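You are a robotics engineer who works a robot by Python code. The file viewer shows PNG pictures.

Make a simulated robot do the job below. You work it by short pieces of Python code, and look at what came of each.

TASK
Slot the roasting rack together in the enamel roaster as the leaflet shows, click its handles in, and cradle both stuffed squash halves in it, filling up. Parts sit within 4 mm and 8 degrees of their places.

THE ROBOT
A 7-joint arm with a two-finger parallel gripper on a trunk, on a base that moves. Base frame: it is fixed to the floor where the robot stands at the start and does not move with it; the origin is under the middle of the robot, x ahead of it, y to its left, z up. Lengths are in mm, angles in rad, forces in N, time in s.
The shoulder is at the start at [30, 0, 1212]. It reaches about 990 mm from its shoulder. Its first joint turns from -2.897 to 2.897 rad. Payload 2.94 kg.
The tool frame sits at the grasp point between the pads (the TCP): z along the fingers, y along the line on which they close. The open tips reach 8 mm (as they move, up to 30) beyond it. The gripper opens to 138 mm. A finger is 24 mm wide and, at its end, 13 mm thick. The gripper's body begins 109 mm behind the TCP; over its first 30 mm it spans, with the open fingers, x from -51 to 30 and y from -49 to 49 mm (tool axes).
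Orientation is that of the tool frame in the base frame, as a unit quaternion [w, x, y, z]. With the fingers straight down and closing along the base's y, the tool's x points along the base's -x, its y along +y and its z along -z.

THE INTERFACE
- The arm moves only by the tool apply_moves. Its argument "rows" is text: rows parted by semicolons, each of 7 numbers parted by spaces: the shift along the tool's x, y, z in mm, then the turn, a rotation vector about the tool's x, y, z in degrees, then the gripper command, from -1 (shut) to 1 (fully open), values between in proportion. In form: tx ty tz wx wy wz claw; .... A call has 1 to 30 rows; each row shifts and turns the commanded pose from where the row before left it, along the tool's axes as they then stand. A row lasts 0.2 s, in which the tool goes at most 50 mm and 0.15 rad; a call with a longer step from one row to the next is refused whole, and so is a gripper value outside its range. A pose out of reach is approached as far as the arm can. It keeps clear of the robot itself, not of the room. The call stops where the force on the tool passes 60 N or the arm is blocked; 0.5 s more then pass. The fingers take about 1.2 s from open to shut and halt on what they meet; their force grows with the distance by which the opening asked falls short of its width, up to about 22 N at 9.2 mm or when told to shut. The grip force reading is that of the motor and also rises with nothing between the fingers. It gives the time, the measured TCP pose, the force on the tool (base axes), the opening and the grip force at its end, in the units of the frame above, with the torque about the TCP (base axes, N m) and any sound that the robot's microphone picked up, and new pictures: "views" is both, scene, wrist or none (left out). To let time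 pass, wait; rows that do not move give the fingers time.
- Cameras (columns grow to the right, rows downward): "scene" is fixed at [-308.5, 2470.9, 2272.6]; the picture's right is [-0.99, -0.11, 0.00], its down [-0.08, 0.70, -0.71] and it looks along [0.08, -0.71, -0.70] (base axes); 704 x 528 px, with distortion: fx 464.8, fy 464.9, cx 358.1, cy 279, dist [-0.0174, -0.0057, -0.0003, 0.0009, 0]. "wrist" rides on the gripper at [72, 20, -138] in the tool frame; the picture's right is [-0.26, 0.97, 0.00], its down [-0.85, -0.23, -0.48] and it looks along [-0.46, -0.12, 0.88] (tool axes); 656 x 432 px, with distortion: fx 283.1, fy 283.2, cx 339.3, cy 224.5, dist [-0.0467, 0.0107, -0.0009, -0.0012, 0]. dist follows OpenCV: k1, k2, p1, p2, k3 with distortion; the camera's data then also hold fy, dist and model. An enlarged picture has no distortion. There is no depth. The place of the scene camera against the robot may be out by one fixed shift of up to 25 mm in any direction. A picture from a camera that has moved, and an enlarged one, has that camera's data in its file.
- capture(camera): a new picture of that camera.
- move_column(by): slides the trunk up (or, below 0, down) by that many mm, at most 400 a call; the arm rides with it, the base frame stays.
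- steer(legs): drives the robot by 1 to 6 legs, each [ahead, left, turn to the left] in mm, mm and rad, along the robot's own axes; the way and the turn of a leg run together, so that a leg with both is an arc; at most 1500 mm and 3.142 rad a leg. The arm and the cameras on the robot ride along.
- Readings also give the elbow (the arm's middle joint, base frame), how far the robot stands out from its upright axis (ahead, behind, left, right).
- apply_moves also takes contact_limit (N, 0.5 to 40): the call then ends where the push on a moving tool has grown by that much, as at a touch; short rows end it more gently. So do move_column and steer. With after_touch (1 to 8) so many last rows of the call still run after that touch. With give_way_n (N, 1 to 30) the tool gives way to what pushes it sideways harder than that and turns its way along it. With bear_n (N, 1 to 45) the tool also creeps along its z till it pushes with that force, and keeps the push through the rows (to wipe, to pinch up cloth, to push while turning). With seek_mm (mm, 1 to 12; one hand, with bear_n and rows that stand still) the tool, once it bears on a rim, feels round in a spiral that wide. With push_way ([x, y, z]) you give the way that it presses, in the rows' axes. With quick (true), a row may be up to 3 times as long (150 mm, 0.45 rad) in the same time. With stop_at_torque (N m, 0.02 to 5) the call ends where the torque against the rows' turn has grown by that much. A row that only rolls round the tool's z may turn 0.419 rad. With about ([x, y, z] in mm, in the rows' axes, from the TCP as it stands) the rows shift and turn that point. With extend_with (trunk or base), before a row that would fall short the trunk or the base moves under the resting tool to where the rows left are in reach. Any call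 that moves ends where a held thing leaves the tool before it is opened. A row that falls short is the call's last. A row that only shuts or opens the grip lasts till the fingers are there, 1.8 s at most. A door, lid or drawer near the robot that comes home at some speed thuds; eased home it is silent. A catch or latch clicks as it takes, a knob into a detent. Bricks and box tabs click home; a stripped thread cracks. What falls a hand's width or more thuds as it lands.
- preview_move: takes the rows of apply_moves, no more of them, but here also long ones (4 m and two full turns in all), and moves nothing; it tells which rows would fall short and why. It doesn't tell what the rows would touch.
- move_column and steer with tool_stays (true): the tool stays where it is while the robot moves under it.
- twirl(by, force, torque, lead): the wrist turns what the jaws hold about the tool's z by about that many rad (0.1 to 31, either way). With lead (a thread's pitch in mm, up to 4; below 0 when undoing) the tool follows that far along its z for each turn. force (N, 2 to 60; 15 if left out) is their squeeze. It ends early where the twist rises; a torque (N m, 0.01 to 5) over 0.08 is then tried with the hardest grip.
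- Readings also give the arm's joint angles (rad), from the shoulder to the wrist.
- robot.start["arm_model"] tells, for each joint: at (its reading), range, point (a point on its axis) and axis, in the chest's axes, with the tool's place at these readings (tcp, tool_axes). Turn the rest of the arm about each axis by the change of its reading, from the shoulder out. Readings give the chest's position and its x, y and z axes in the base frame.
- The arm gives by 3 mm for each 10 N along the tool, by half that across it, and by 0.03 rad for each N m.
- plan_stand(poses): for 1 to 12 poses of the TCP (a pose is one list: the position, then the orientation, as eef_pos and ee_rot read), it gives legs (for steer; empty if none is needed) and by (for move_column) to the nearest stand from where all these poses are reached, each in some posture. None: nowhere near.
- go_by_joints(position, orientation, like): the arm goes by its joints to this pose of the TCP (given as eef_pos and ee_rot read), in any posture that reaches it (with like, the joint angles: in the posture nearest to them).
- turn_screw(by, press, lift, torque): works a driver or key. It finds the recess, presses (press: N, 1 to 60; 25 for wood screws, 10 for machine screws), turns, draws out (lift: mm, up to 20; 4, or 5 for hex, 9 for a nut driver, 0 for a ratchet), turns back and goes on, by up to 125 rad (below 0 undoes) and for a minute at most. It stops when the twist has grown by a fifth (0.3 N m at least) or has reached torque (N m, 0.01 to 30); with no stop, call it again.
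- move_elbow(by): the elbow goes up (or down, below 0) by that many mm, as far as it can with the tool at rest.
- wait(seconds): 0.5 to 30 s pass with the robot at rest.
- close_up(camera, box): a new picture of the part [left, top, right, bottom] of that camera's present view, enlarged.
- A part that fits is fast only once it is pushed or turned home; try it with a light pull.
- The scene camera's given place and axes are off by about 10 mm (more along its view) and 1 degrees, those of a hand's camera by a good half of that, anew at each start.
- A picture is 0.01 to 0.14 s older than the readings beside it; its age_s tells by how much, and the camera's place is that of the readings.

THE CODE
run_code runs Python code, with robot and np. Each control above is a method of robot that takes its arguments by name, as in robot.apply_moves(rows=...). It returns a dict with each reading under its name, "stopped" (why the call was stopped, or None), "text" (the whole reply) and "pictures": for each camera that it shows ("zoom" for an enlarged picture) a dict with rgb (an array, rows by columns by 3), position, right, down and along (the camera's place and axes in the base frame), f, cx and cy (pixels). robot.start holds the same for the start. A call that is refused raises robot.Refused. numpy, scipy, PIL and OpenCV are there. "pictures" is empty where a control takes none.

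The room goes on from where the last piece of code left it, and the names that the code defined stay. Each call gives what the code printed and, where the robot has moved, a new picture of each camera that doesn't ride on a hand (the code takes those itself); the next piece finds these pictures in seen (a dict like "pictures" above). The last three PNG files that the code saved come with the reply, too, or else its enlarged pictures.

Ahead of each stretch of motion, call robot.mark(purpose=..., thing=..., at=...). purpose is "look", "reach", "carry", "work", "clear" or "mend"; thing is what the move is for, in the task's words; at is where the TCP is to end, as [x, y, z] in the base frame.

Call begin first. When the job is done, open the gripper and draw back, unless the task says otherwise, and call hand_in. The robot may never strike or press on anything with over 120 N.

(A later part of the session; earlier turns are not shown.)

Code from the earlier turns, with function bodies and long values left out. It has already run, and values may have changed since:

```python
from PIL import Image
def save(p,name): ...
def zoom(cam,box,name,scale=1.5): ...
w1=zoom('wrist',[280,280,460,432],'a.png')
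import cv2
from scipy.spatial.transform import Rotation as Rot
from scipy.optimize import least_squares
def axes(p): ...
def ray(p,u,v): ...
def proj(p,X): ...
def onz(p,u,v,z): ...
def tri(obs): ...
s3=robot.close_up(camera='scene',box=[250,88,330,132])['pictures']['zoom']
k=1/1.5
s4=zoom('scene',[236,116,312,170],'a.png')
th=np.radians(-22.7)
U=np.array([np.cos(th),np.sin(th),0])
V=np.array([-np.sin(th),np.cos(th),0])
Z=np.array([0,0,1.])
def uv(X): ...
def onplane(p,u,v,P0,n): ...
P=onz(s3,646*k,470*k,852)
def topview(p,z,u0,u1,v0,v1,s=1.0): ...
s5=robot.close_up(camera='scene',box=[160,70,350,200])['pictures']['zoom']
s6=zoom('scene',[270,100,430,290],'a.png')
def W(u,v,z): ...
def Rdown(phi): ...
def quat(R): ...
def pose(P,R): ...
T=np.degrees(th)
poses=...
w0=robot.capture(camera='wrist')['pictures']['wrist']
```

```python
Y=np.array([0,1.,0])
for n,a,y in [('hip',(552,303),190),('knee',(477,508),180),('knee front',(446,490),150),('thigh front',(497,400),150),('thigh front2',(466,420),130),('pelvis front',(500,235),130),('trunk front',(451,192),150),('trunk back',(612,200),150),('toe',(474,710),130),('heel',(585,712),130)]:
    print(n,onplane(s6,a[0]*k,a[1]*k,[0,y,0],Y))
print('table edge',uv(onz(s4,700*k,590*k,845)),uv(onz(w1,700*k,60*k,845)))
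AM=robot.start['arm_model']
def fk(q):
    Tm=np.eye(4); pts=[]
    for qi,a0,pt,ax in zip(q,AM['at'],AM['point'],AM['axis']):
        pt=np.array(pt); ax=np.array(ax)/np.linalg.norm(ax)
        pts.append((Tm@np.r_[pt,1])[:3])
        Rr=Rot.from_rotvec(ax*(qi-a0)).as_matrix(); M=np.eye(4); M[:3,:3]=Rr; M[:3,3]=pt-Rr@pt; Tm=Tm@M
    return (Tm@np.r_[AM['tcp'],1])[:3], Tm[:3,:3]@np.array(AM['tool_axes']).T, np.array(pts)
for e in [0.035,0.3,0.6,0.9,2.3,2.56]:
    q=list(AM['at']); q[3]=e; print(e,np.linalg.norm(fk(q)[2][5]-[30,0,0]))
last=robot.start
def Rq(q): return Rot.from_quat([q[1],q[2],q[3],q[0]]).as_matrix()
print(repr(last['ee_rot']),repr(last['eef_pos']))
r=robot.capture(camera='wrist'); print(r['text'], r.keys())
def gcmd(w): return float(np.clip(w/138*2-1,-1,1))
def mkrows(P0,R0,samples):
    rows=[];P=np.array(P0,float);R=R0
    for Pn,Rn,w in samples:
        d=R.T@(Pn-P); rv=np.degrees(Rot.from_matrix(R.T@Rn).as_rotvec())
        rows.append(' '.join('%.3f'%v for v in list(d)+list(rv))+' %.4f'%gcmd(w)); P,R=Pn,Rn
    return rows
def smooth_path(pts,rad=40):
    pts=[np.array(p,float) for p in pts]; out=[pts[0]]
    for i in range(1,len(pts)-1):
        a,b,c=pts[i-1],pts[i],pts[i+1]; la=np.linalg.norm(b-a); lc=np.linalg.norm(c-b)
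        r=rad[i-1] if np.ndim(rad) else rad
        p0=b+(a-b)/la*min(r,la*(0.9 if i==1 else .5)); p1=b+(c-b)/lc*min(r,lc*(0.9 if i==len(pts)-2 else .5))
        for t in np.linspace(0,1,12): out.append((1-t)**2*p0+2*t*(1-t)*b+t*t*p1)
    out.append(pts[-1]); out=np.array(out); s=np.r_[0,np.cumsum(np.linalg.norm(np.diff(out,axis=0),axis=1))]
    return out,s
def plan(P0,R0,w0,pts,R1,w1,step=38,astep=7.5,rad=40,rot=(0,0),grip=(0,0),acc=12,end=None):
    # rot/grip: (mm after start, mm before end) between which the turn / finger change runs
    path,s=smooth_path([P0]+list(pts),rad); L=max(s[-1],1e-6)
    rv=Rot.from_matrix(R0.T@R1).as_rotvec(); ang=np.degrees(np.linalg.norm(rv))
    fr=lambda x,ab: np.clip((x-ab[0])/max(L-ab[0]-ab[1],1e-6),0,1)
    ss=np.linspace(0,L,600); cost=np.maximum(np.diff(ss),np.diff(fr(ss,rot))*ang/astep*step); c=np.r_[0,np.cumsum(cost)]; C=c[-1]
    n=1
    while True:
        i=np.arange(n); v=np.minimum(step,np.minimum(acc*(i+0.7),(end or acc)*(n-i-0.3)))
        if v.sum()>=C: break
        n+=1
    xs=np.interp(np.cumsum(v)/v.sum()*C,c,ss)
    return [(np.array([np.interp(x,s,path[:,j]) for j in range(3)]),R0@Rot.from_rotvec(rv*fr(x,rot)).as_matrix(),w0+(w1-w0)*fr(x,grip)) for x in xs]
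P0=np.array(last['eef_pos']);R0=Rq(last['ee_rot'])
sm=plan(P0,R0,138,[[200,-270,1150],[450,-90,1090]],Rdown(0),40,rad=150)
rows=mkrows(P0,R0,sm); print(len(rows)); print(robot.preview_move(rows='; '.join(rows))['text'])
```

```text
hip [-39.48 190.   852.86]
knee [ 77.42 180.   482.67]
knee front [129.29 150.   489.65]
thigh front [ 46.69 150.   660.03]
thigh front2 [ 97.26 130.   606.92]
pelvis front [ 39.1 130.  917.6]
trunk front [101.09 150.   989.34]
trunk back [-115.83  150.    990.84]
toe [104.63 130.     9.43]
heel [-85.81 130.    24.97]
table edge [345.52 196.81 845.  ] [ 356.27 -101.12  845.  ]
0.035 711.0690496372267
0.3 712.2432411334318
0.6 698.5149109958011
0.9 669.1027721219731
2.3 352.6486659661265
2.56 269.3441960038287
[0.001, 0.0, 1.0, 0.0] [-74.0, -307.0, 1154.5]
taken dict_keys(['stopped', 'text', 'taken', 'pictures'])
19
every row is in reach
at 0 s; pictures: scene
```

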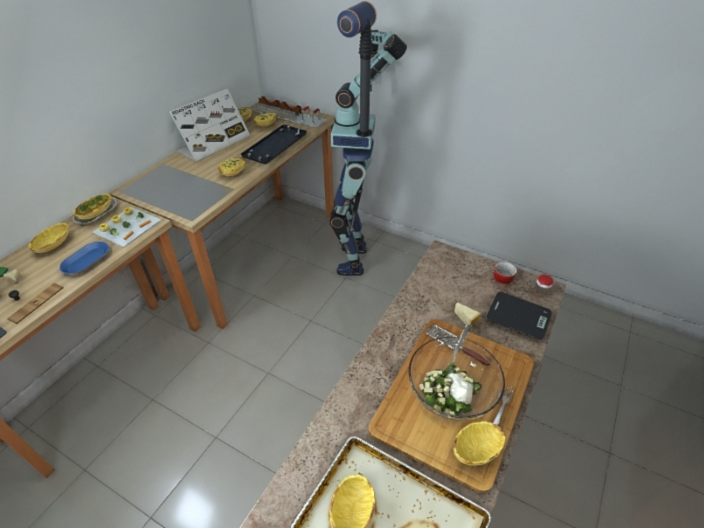

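```python
LOG=[]; SH={}
wcmd=138
def show(r):
    P=np.array(r['eef_pos']); R=Rq(r['ee_rot'])
    print('t',r['time'],'stop',r['stopped'],'| uvz',uv(P),'head %.2f'%(np.degrees(np.arctan2(-R[1,0],-R[0,0]))-T),'tiltUV',np.degrees(uv(R[:,2])[:2]),'| F',uv(np.array(r['contact_force'])),'M',uv(np.array(r['moment'])),'w',r['grip_width'],'gf',r['gripper_force'])
    for l in r['text'].split('\n'):
        if l.split(':')[0] not in ('time','eef_pos','ee_rot','contact_force','moment','grip_width','gripper_force','chest axes','stands out','trunk travel left (down, up)','elbow','robot x, y, heading','chest position'): print('   ',l)
def run(sm,**kw):
    global last,wcmd
    rows=mkrows(np.array(last['eef_pos']),Rq(last['ee_rot']),sm)
    r=robot.apply_moves(rows='; '.join(rows),**kw); last=r; wcmd=sm[-1][2]; LOG.append(r); show(r); return r
def snap(name,tiles=None):
    p=robot.capture(camera='wrist')['pictures']['wrist']
    SH[name]=dict(full=p,r=last,z=[]); return p
def wz(name,box,fn=None,scale=1.5):
    p=zoom('wrist',box,fn,scale) if fn else robot.close_up(camera='wrist',box=box)['pictures']['zoom']
    SH[name]['z'].append(p); return p
def big(p,fn,scale=1.5):
    im=Image.fromarray(np.asarray(p['rgb']).astype(np.uint8)); im.resize((int(im.width*scale),int(im.height*scale)),Image.LANCZOS).save(fn)
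robot.mark(purpose='reach',thing='first rack rail',at=[450,-90,1090])
r=run(sm); print(r['text'])
big(snap('A'),'a.png')
```

```text
t 4.5 stop None | uvz [ 448.66   91.97 1087.9 ] head 22.47 tiltUV [-0.12 -0.3 ] | F [ 1.28  0.32 -0.8 ] M [ 0.01 -0.01  0.01] w 39.0 gf 0.1
    joint angles: [-0.559, 0.421, -0.93, 1.953, 0.403, 0.969, -0.56]
    joints allow a turn about the tool's z of: [4.189, -2.793]
time: 4.5
eef_pos: [449.4, -88.3, 1087.9]
ee_rot: [-0.002, 0.002, 1.0, -0.002]
contact_force: [1.3, -0.2, -0.8]
moment: [0.01, -0.01, 0.01]
grip_width: 39.0
gripper_force: 0.1
joint angles: [-0.559, 0.421, -0.93, 1.953, 0.403, 0.969, -0.56]
elbow: [185.9, 63.6, 1531.6]
joints allow a turn about the tool's z of: [4.189, -2.793]
trunk travel left (down, up): [-432.0, 21.0]
robot x, y, heading: [2.7, 0.6, 0.002]
stands out: [502.0, 283.0, 283.0, 283.0]
chest position: [-0.1, -0.4, 1212.6]
chest axes: [[1.0, 0.0, 0.0001], [0.0, 1.0, 0.0], [-0.0001, 0.0, 1.0]]
at 4 s; pictures: scene, a.png
```

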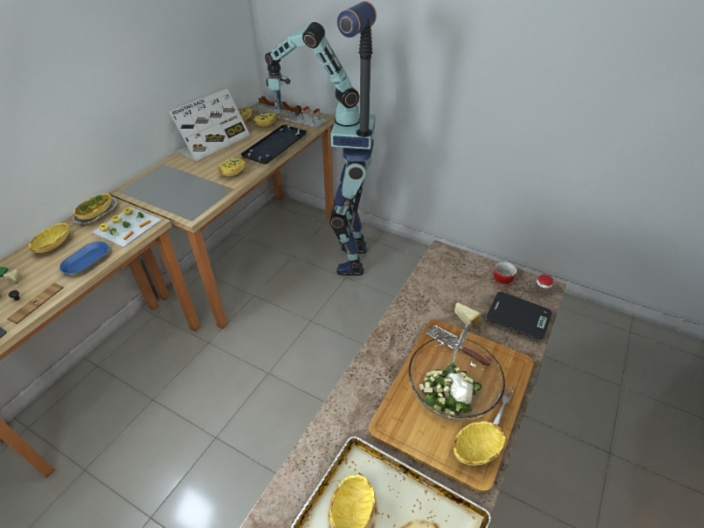

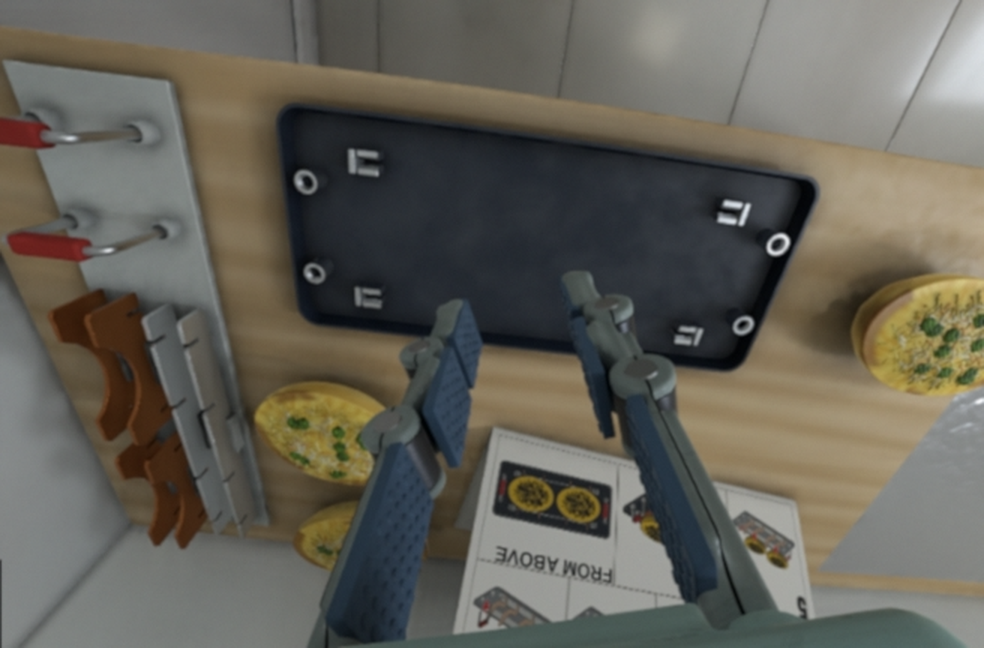

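```python
import time,pickle
def mosaic(name,S=4,region=(0,0,656,432)):
    full=snap(name); f=283.1*S; pad=20
    Wd,Hd=int((656+2*pad)*S),int((432+2*pad)*S); cx,cy=(339.3+pad)*S,(224.5+pad)*S
    acc=np.zeros((Hd,Wd,3),np.float32); wt=np.zeros((Hd,Wd),np.float32)
    tw,thh=656/S*0.98,432/S*0.98
    nx=int(np.ceil((region[2]-region[0])/tw-0.1)); ny=int(np.ceil((region[3]-region[1])/thh-0.1))
    xs=np.linspace(region[0],region[2],nx+1); ys=np.linspace(region[1],region[3],ny+1)
    for i in range(nx):
        for j in range(ny):
            p=robot.close_up(camera='wrist',box=[int(xs[i]),int(ys[j]),int(xs[i+1]),int(ys[j+1])])['pictures']['zoom']
            s=f/p['f']; M=np.array([[s,0,cx-s*p['cx']],[0,s,cy-s*p['cy']]])
            im=np.asarray(p['rgb']).astype(np.float32); h,w=im.shape[:2]
            m=np.minimum(np.minimum(np.arange(h),np.arange(h)[::-1])[:,None],np.minimum(np.arange(w),np.arange(w)[::-1])[None,:]).clip(0,15).astype(np.float32)
            mm=cv2.warpAffine(m,M,(Wd,Hd)); acc+=cv2.warpAffine(im,M,(Wd,Hd),flags=cv2.INTER_CUBIC,borderMode=cv2.BORDER_REPLICATE)*mm[...,None]; wt+=mm
    out=dict(rgb=(acc/np.maximum(wt,1e-6)[...,None]).clip(0,255).astype(np.uint8),position=p['position'],right=p['right'],down=p['down'],along=p['along'],f=f,cx=cx,cy=cy)
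    SH[name]['m']=out; return out
t0=time.time(); mA=mosaic('A'); print(time.time()-t0)
big(mA,'a.png',0.5)
def crop(p,box,fn,scale=1.0,grid=50):
    x0,y0,x1,y1=[int(v) for v in box]; x0=max(x0,0);y0=max(y0,0)
    im=np.asarray(p['rgb'])[y0:y1,x0:x1].astype(np.uint8); im=cv2.resize(im,None,fx=scale,fy=scale,interpolation=cv2.INTER_CUBIC)
    if grid:
        for x in range((x0//grid+1)*grid,x1,grid):
            X=int((x-x0+.5)*scale); cv2.line(im,(X,0),(X,8),(255,255,0),1); cv2.putText(im,str(x),(X-14,20),0,0.38,(255,255,0),1)
        for y in range((y0//grid+1)*grid,y1,grid):
            Yy=int((y-y0+.5)*scale); cv2.line(im,(0,Yy),(8,Yy),(255,255,0),1); cv2.putText(im,str(y),(10,Yy+4),0,0.38,(255,255,0),1)
    if fn: Image.fromarray(im).save(fn)
    return im
crop(mA,(750,350,1250,1000),'b.png',1.6)
crop(mA,(1800,500,2300,1100),'c.png',1.6)
```

```text
17.930297374725342
at 4 s; pictures: a.png, b.png, c.png
```

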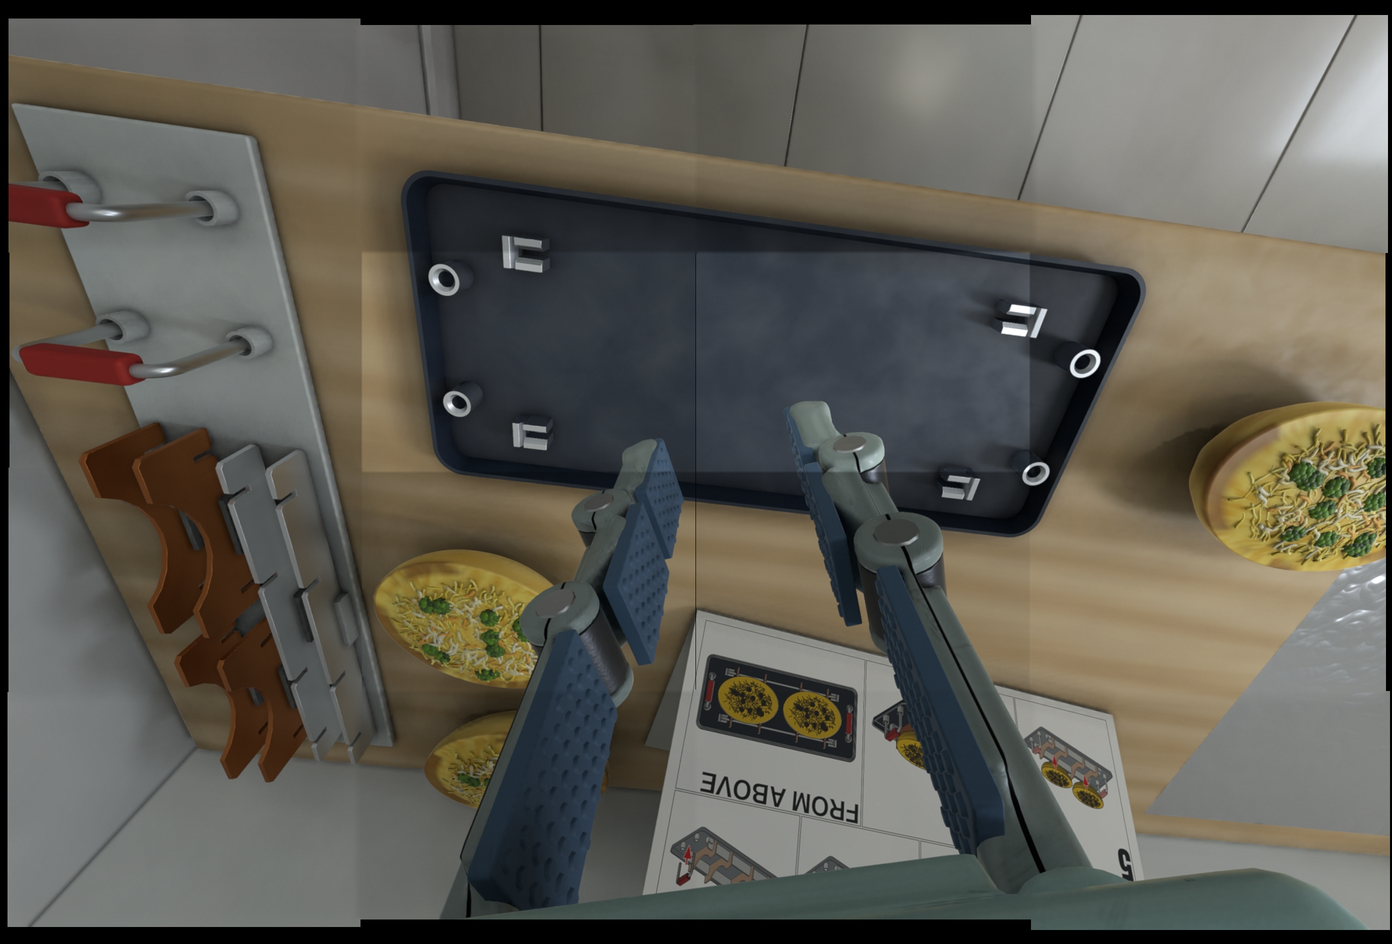

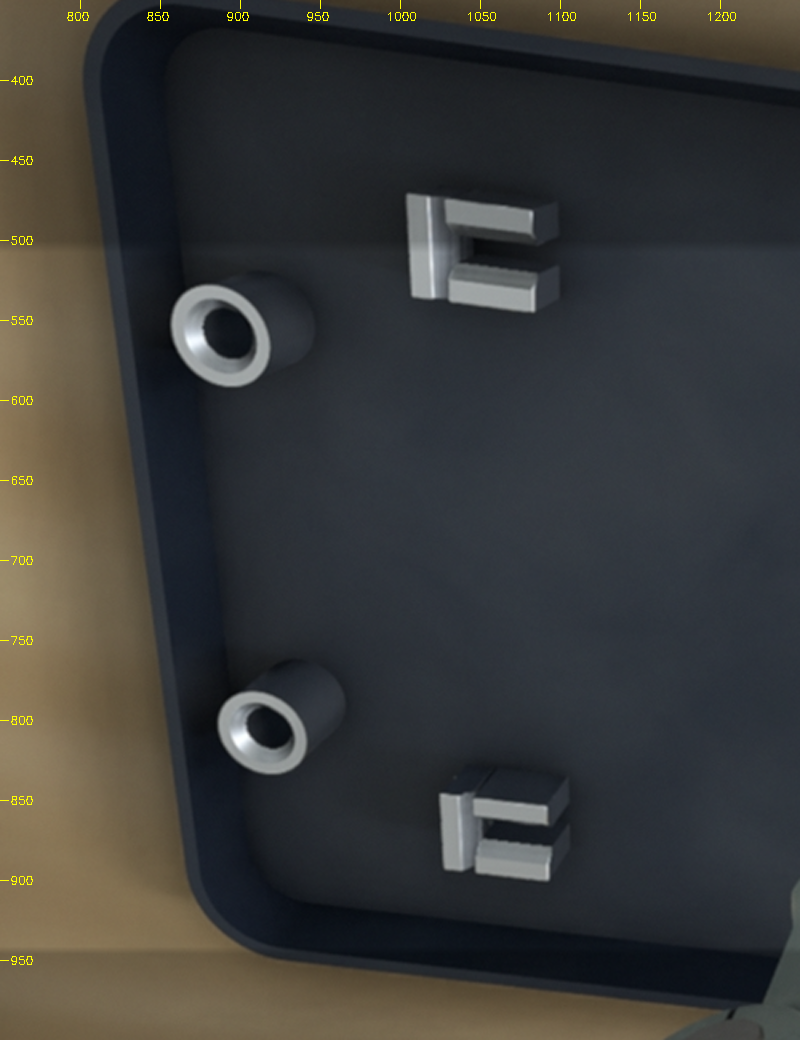

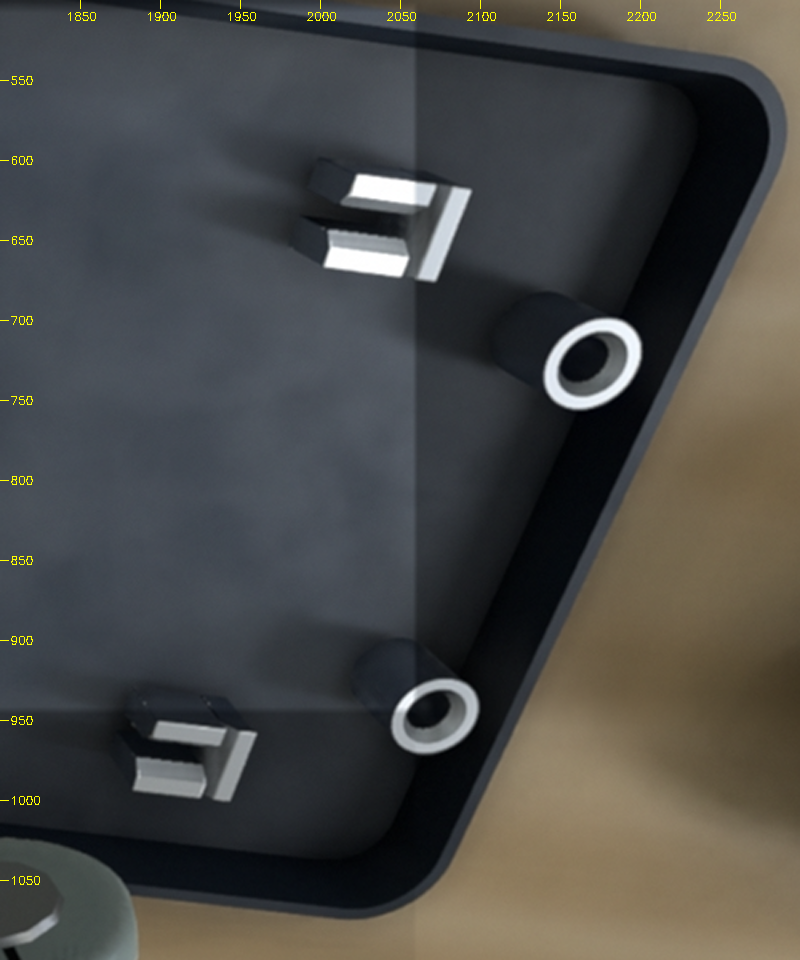

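```python
lf=zoom('wrist',[318,295,418,365],'a.png')
g1=zoom('scene',[240,45,320,125],'b.png')
crop(mA,(100,800,900,1620),'c.png',1.4)
for n,a in [('sRN',(888,559.5)),('sRF',(913.5,807.5)),('sLN',(2170,727)),('sLF',(2072,947.5))]:
    print(n,uv(onz(mA,*a,871)))
print(uv(onz(mA,20,114,845)),uv(onz(mA,2760,502,845)))
```

```text
sRN [445.01 -74.87 871.  ]
sRF [522.93 -74.33 871.  ]
sLN [444.48 323.74 871.  ]
sLF [523.41 323.47 871.  ]
[ 363.29 -308.73  845.  ] [358.74 492.26 845.  ]
at 4 s; pictures: a.png, b.png, c.png
```

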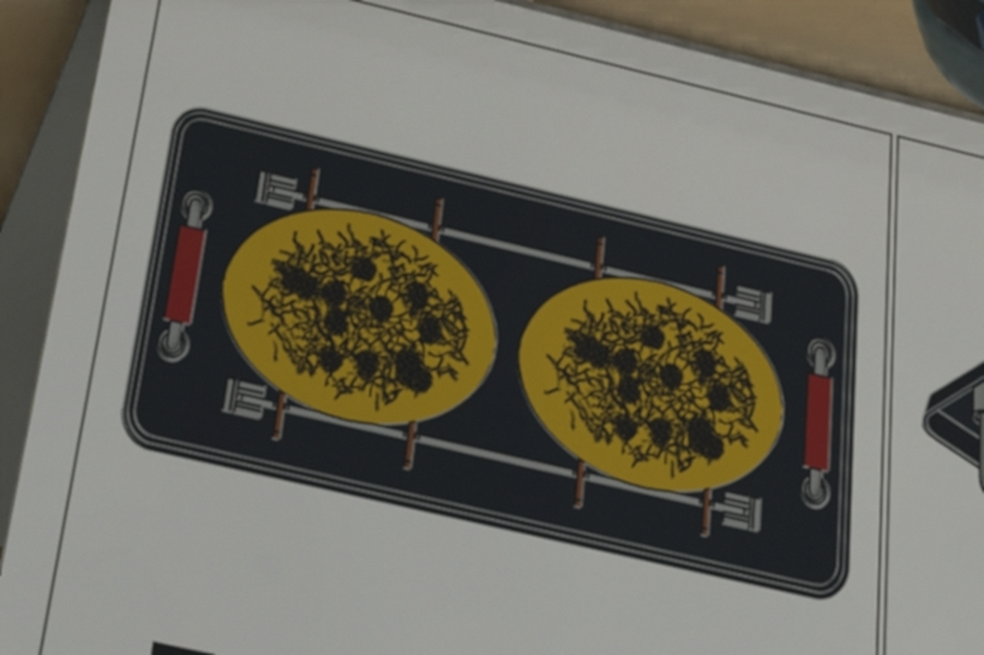

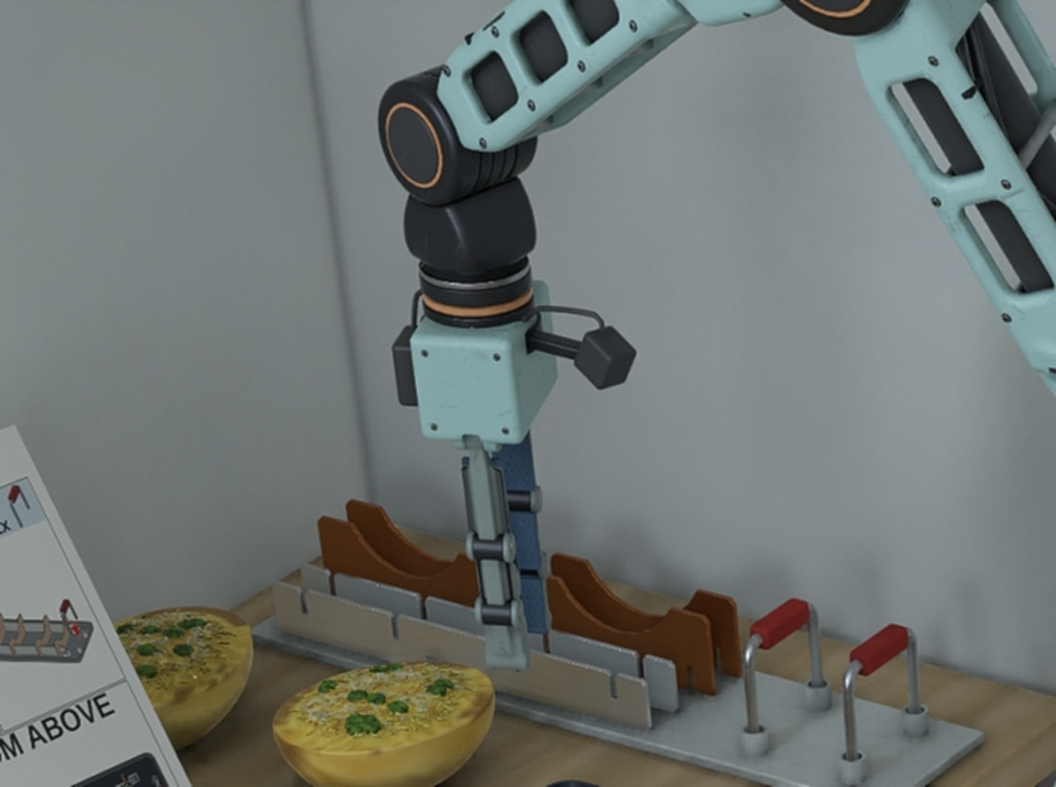

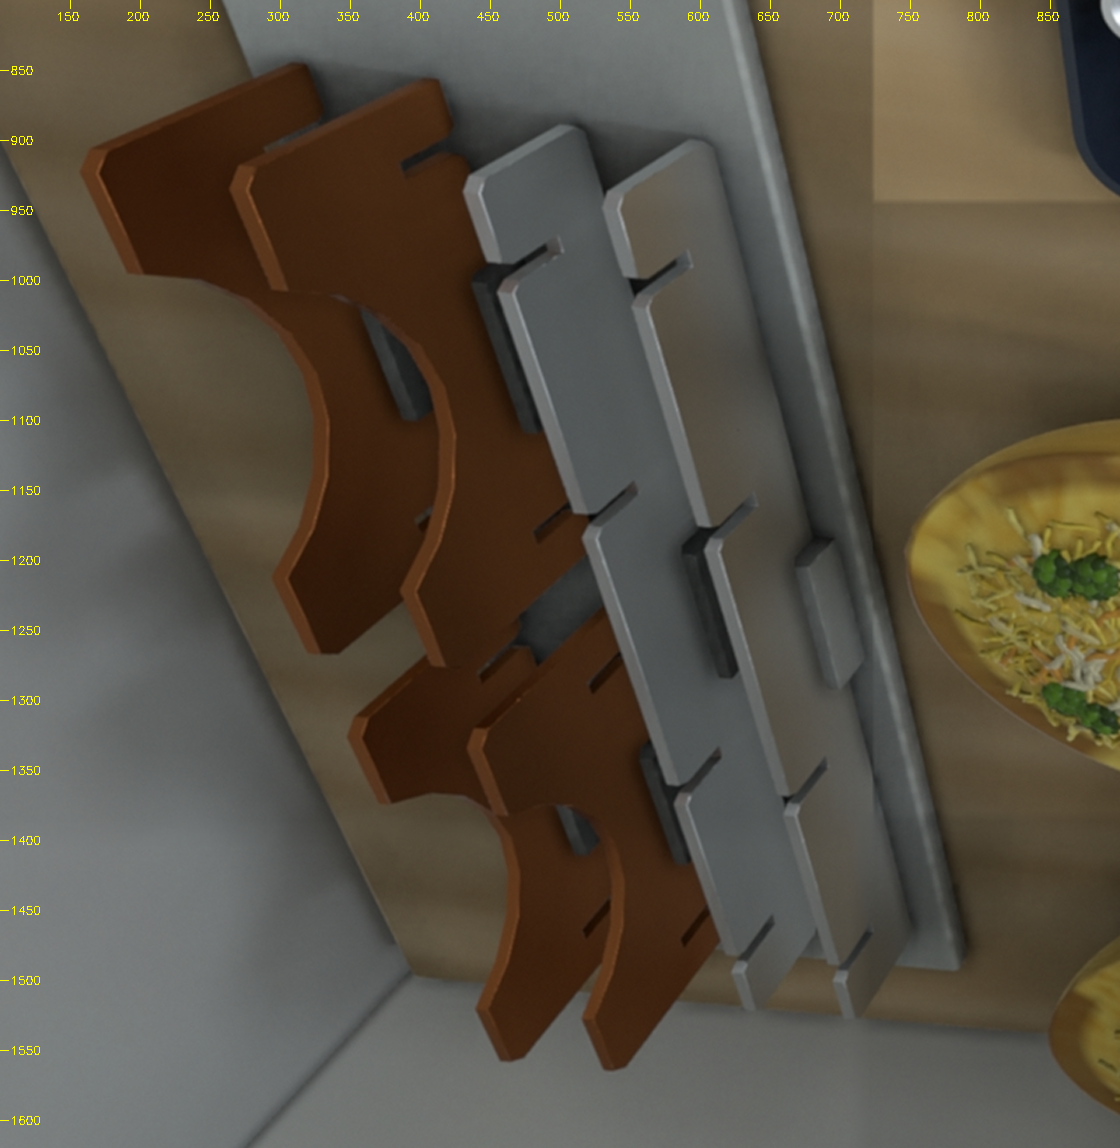

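```python
robot.mark(purpose='reach',thing='first rack rail',at=[float(v) for v in W(620,-170,1088)])
r=robot.steer(legs=[[149.5,-113.6,-0.398]]); last=r; LOG.append(r); show(r); print(r['text'])
b=r['robot x, y, heading']; print(uv(np.array([b[0],b[1],0])))
mB=mosaic('B'); big(mB,'a.png',0.5)
```

```text
t 6.3 stop None | uvz [ 615.31 -174.79 1089.1 ] head -0.48 tiltUV [-0.22 -0.04] | F [ 0.97 -0.24 -0.2 ] M [-0.01 -0.03  0.01] w 39.0 gf 0.1
    joint angles: [-0.557, 0.422, -0.929, 1.951, 0.405, 0.969, -0.562]
time: 6.3
eef_pos: [500.2, -398.7, 1089.1]
ee_rot: [-0.002, 0.201, 0.98, 0.0]
contact_force: [0.8, -0.6, -0.2]
moment: [-0.02, -0.02, 0.01]
grip_width: 39.0
gripper_force: 0.1
joint angles: [-0.557, 0.422, -0.929, 1.951, 0.405, 0.969, -0.562]
elbow: [316.9, -153.7, 1530.6]
trunk travel left (down, up): [-432.0, 21.0]
robot x, y, heading: [122.8, -142.1, -0.398]
stands out: [502.0, 283.0, 283.0, 283.0]
chest position: [121.5, -139.7, 1211.8]
chest axes: [[0.9215, -0.3885, 0.0003], [0.3885, 0.9215, -0.0003], [-0.0002, 0.0004, 1.0]]
[168.12 -83.7    0.  ]
at 6 s; pictures: scene, a.png
```

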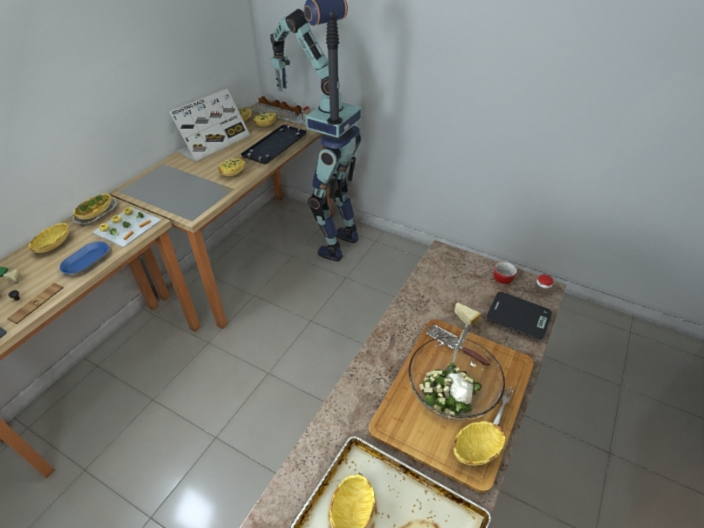

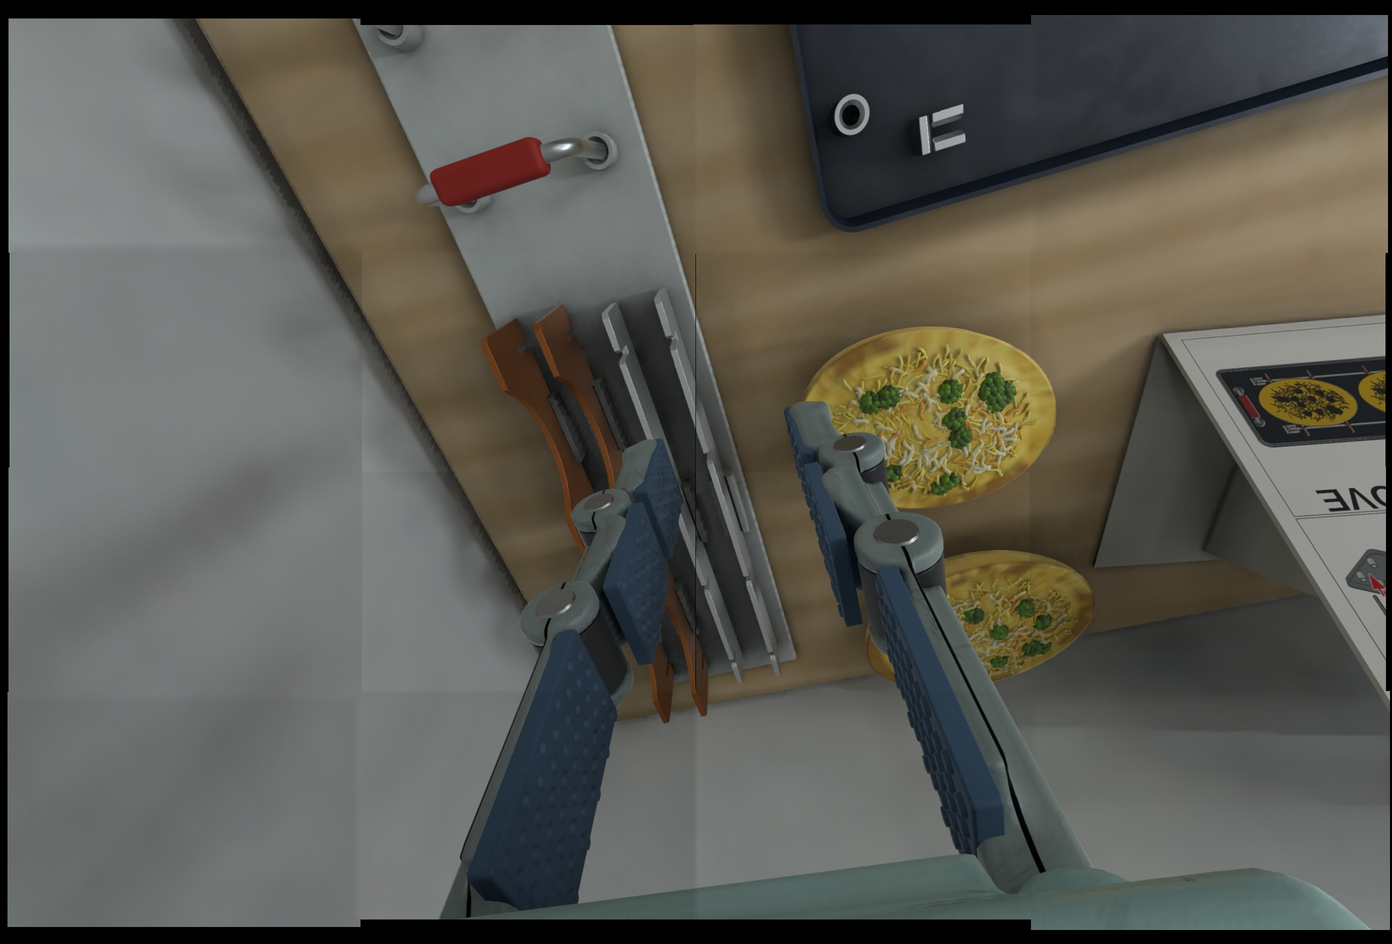

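```python
crop(mB,(930,550,1480,1000),'a.png',2.2)
crop(mB,(1280,1000,1680,1480),'b.png',2.2)
crop(mB,(1100,150,1980,400),'c.png',1.5)
```

```text
at 6 s; pictures: a.png, b.png, c.png
```

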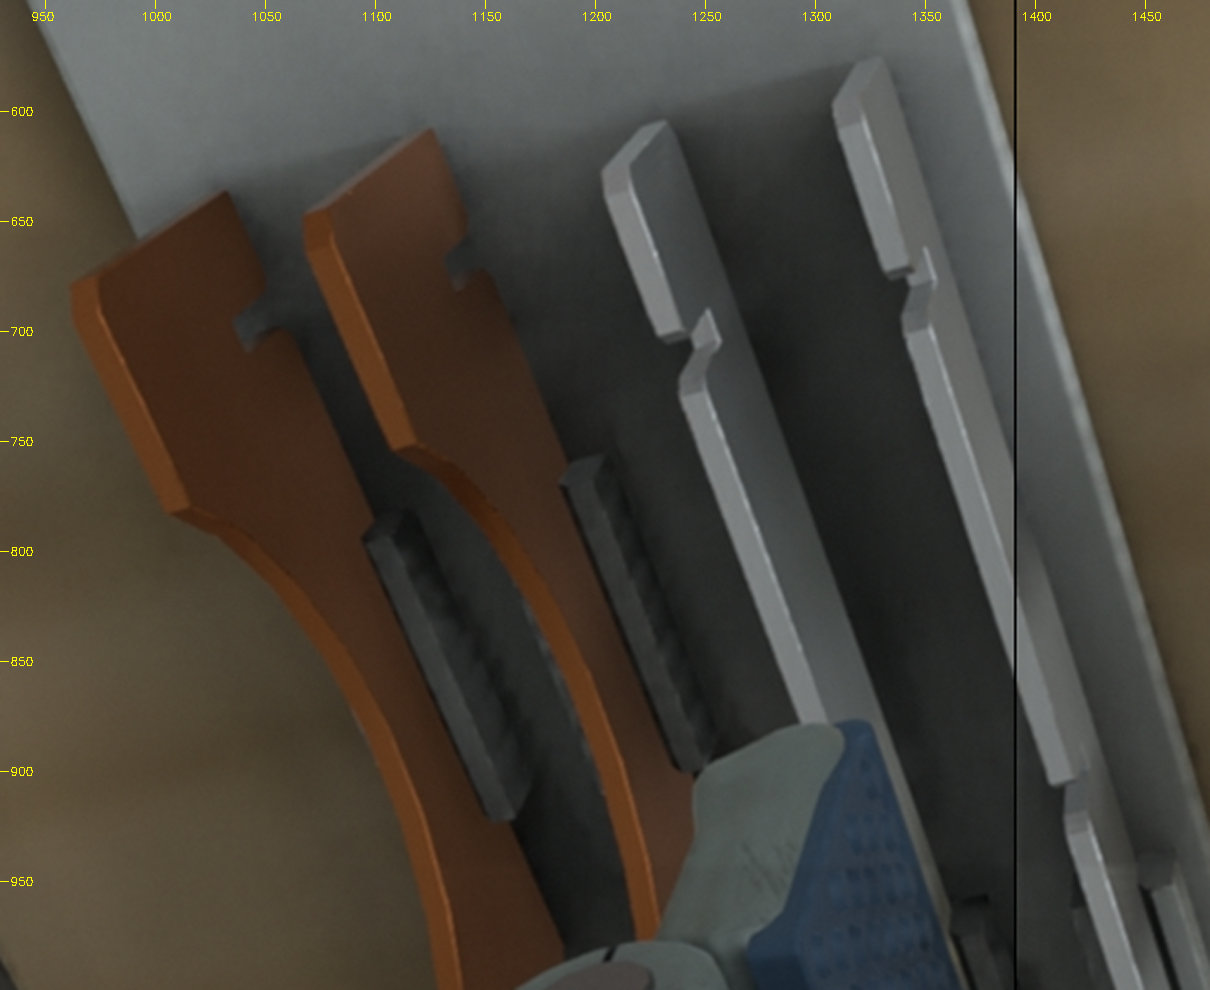

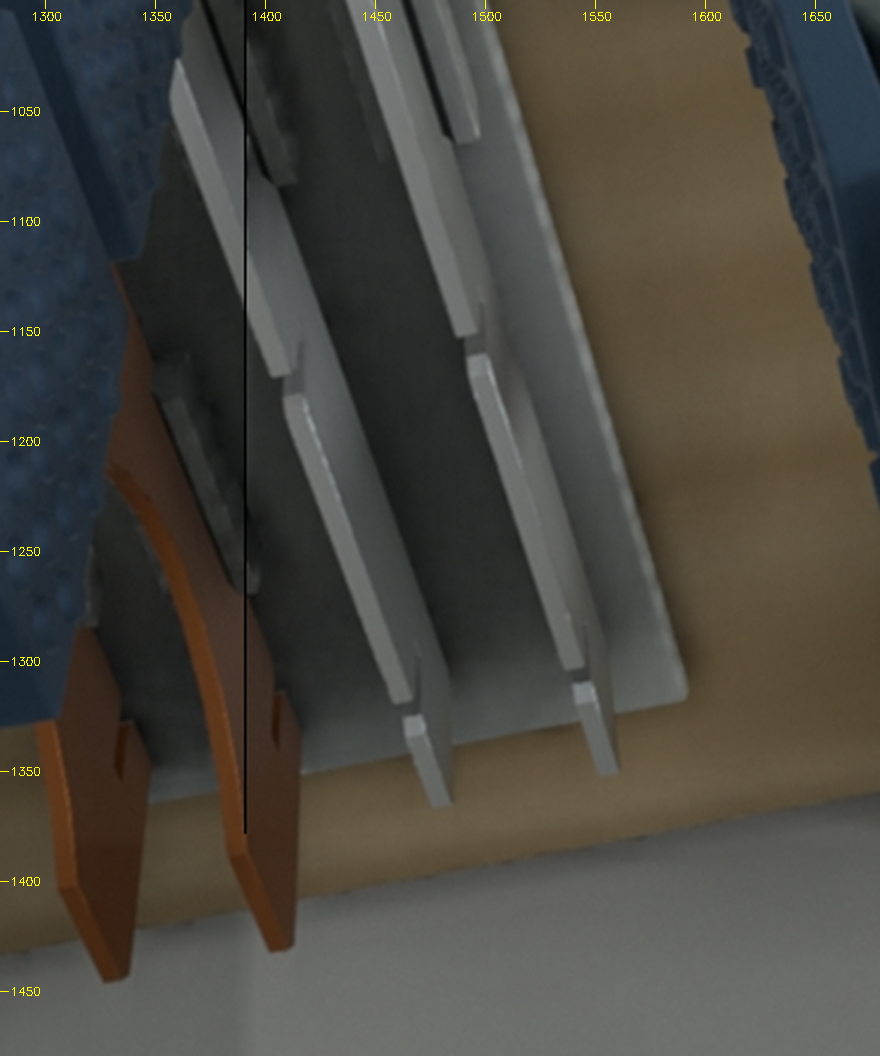

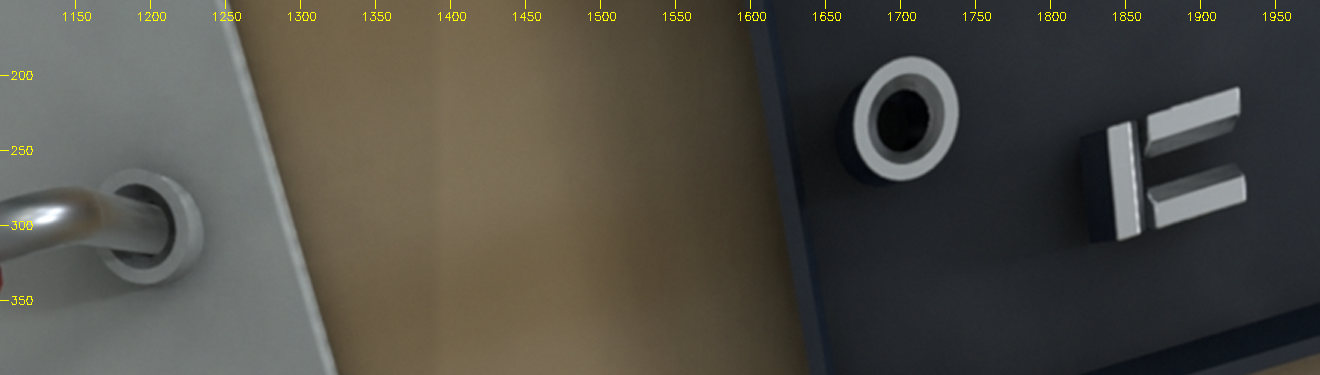

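```python
Rt=np.array([U,V,Z]).T   # table->base
# nominal mount
def mount(p,r):
    R=Rq(r['ee_rot']); return R.T@(np.array(p['position'])-r['eef_pos']), R.T@axes(p)
ms=[mount(w1,robot.start),mount(mA,SH['A']['r']),mount(mB,SH['B']['r'])]
for a,b in ms: print(a,np.round(b.T.ravel()*100,2))
CT=np.mean([m[0] for m in ms],0); CR=Rot.from_matrix([m[1] for m in ms]).mean().as_matrix()
VIEW={'0':w1,'A':mA,'B':mB,'s3':s3,'s4':s4}
OBS=[]
def add(view,org,sc,**kw):
    for n,(x,y) in kw.items():
        OBS[:]=[o for o in OBS if not(o[0]==view and o[1]==n)]
        OBS.append((view,n,org[0]+(x+.5)/sc-.5,org[1]+(y+.5)/sc-.5))
add('A',(100,800),1.4,c1a=(288,290),c2a=(143,274),c1c=(247,192),c2c=(99,176),c3b=(598,1019),c4b=(492,1008),r1s1=(651,308),r1s2=(721,550),r1s3=(799,812),r1s4=(848,982),r2s1=(515,294),r2s3=(690,803),r2s4=(745,973))
add('B',(930,550),2.2,c1a=(417,444),c2a=(190,507),c1c=(333,244),c2c=(99,313),r1s1=(927,331),r1s2=(1087,830),r2s1=(704,393))
add('B',(1280,1000),2.2,r1s3=(490,371),r1s4=(595,697),r2s3=(305,410),r2s4=(426,730),c3b=(248,856),c4b=(77,887))
add('B',(1100,150),1.5,sRF=(906,118.5),kRF1=(1239,88),kRF2=(1246,200),kRF3=(1108,127),kRF4=(1118,239))
add('A',(750,350),1.6,sRN=(221,335),sRF=(262,732),kRF1=(548,805),kRF2=(549,880),kRF3=(441,794),kRF4=(445,869),kRN1=(532,209),kRN2=(535,311),kRN3=(407,193),kRN4=(412,297))
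add('A',(1800,500),1.6,sLN=(592,363),sLF=(435,716))
add('0',(0,0),1.5,sRF=(660,316),sRN=(699,218))
add('s3',(0,0),1.5,sRF=(508,611),sRN=(643,650),c1a=(586,353),c2a=(624,327),c3b=(156,238),c4b=(194,215))
add('s4',(0,0),1.5,sRF=(727,167),sRN=(869,207),sLF=(185,549),sLN=(335,597))
CAL=dict(w=np.zeros(6),s=np.zeros(6),v={})
def corr(p,wv=None,dv=None):
    wv=CAL['w'] if wv is None else wv
    Rc=axes(p); Rtool=Rc@CR.T; Ptool=np.array(p['position'])-Rtool@CT
    if dv is not None: Rtool=Rot.from_rotvec(dv[3:]).as_matrix()@Rtool; Ptool=Ptool+dv[:3]
    Rn=Rtool@Rot.from_rotvec(wv[3:]).as_matrix()@CR
    q=dict(p); q.update(position=Ptool+Rtool@(CT+wv[:3]),right=Rn[:,0],down=Rn[:,1],along=Rn[:,2],Ptool=Ptool,Rtool=Rtool); return q
def corrs(p,sv=None):
    sv=CAL['s'] if sv is None else sv
    Rn=Rot.from_rotvec(sv[3:]).as_matrix()@axes(p); q=dict(p); q.update(position=np.array(p['position'])+sv[:3],right=Rn[:,0],down=Rn[:,1],along=Rn[:,2]); return q
def toolcam(p,wv=None):
    wv=CAL['w'] if wv is None else wv
    Rn=Rot.from_rotvec(wv[3:]).as_matrix()@CR; q=dict(p); q.update(position=CT+wv[:3],right=Rn[:,0],down=Rn[:,1],along=Rn[:,2]); return q
PT={}; SYM=[]; EXTRA=[]
def BA(verbose=True):
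    names=sorted({o[1] for o in OBS}); wviews=[v for v in VIEW if v[0]!='s' and any(o[0]==v for o in OBS)]
    groups=sorted({n[0] for n in names}); z0={'c':905,'r':883,'s':868,'k':865,'h':865}
    X0=[]
    for n in names:
        o=[o for o in OBS if o[1]==n and o[0][0]!='s'][0]; X0.append(PT.get(n,onz(VIEW[o[0]],o[2],o[3],z0.get(n[0],870))))
    x0=np.r_[CAL['w'],CAL['s'],np.zeros(6*len(wviews)),np.ravel(X0),[z0.get(g,870) for g in groups]]
    def unpack(x):
        i=12+6*len(wviews); return x[:6],x[6:12],dict(zip(wviews,x[12:i].reshape(-1,6))),dict(zip(names,x[i:i+3*len(names)].reshape(-1,3))),dict(zip(groups,x[i+3*len(names):]))
    byv={v:[o for o in OBS if o[0]==v] for v in VIEW}; byv={v:o for v,o in byv.items() if o}
    def res(x,rep=False):
        wv,sv,dv,pts,gz=unpack(x); out=[wv[:3]/4,wv[3:]/0.008,sv[:3]/15,sv[3:]/0.015]
        for v in wviews: out+=[dv[v][:3]/0.6,dv[v][3:]/0.002]
        for v,os_ in byv.items():
            q=corrs(VIEW[v],sv) if v[0]=='s' else corr(VIEW[v],wv,dv[v])
            e=np.atleast_2d(proj(q,[pts[o[1]] for o in os_]))-np.array([o[2:] for o in os_]); out.append(e.ravel()/1.0)
            if rep: print(v,'rms %.2f'%np.sqrt((e**2).mean()),[(o[1],np.round(ee,1)) for o,ee in zip(os_,e) if np.abs(ee).max()>2], (uv(dv[v][:3]),np.degrees(uv(dv[v][3:]))) if v in dv else '')
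        out.append(np.array([(pts[n][2]-gz[n[0]])/0.3 for n in names if n[0]!='x']))
        tc=toolcam(mA,wv)
        for a,b in SYM:
            o1,d1=ray(tc,*a); o2,d2=ray(tc,*b); m=np.array([1,-1,1]); o2=o2*m; d2=d2*m; n=np.cross(d1,d2); out.append([(o2-o1)@n/np.linalg.norm(n)/0.4])
        for f in EXTRA: out.append(np.atleast_1d(f(wv,dv,pts,gz)))
        return np.concatenate(out)
    s=least_squares(res,x0,loss='soft_l1',f_scale=2,x_scale='jac')
    wv,sv,dv,pts,gz=unpack(s.x); CAL.update(w=wv,s=sv,v=dv,gz=gz); PT.update(pts)
    sd=np.sqrt(np.diag(np.linalg.pinv(s.jac.T@s.jac)))
    res(s.x,True); print('mount',wv[:3],np.degrees(wv[3:]),'sd',sd[:3],np.degrees(sd[3:6])); print({g:round(z,1) for g,z in gz.items()})
    if verbose:
        for n in names: print(n,uv(pts[n]))
BA()
crop(mB,(1000,780,1950,1380),'a.png',1.4)
```

```text
[  71.93   18.4  -135.94] [-26.25  96.49   0.12 -84.98 -23.06 -47.39 -45.7  -12.54  88.06]
[  72.72   18.06 -137.48] [-26.17  96.52  -0.21 -84.87 -23.11 -47.58 -45.97 -12.27  87.96]
[  71.81   21.04 -136.04] [-25.94  96.58   0.09 -84.89 -22.75 -47.71 -46.06 -12.45  87.88]
0 rms 0.11 [] (array([0.  , 0.12, 0.06]), array([ 0.03, -0.02,  0.03]))
A rms 0.54 [] (array([ 0.13, -0.25, -0.01]), array([-0.09, -0.1 , -0.02]))
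B rms 0.47 [] (array([-0.11,  0.11, -0.07]), array([0.06, 0.06, 0.01]))
s3 rms 0.42 [] 
s4 rms 0.34 [] 
mount [ 1.72 -2.62  0.97] [ 0.74 -0.49 -0.29] sd [3.19 2.64 3.96] [0.17 0.16 0.14]
{'c': np.float64(903.5), 'k': np.float64(860.6), 'r': np.float64(881.8), 's': np.float64(865.1)}
c1a [ 615.41 -276.12  903.45]
c1c [ 588.37 -276.1   903.59]
c2a [ 615.57 -309.29  903.51]
c2c [ 588.75 -309.04  903.53]
c3b [ 890.87 -273.13  903.41]
c4b [ 890.82 -306.21  903.38]
kRF1 [542.79 -25.76 860.46]
kRF2 [560.5  -25.65 860.6 ]
kRF3 [542.75 -48.67 860.63]
kRF4 [560.7  -48.58 860.64]
kRN1 [422.23 -26.78 860.58]
kRN2 [440.21 -26.56 860.58]
kRN3 [422.57 -49.74 860.58]
kRN4 [440.81 -49.75 860.58]
r1s1 [ 623.96 -209.04  881.66]
r1s2 [ 703.8  -208.37  881.72]
r1s3 [ 809.8  -207.    881.74]
r1s4 [ 890.44 -206.11  881.86]
r2s1 [ 624.19 -242.18  881.85]
r2s3 [ 810.22 -240.24  881.76]
r2s4 [ 890.65 -239.33  881.98]
sLF [528.61 320.46 865.07]
sLN [448.38 319.61 865.04]
sRF [532.03 -84.16 865.04]
sRN [451.77 -84.61 865.06]
at 6 s; pictures: a.png
```

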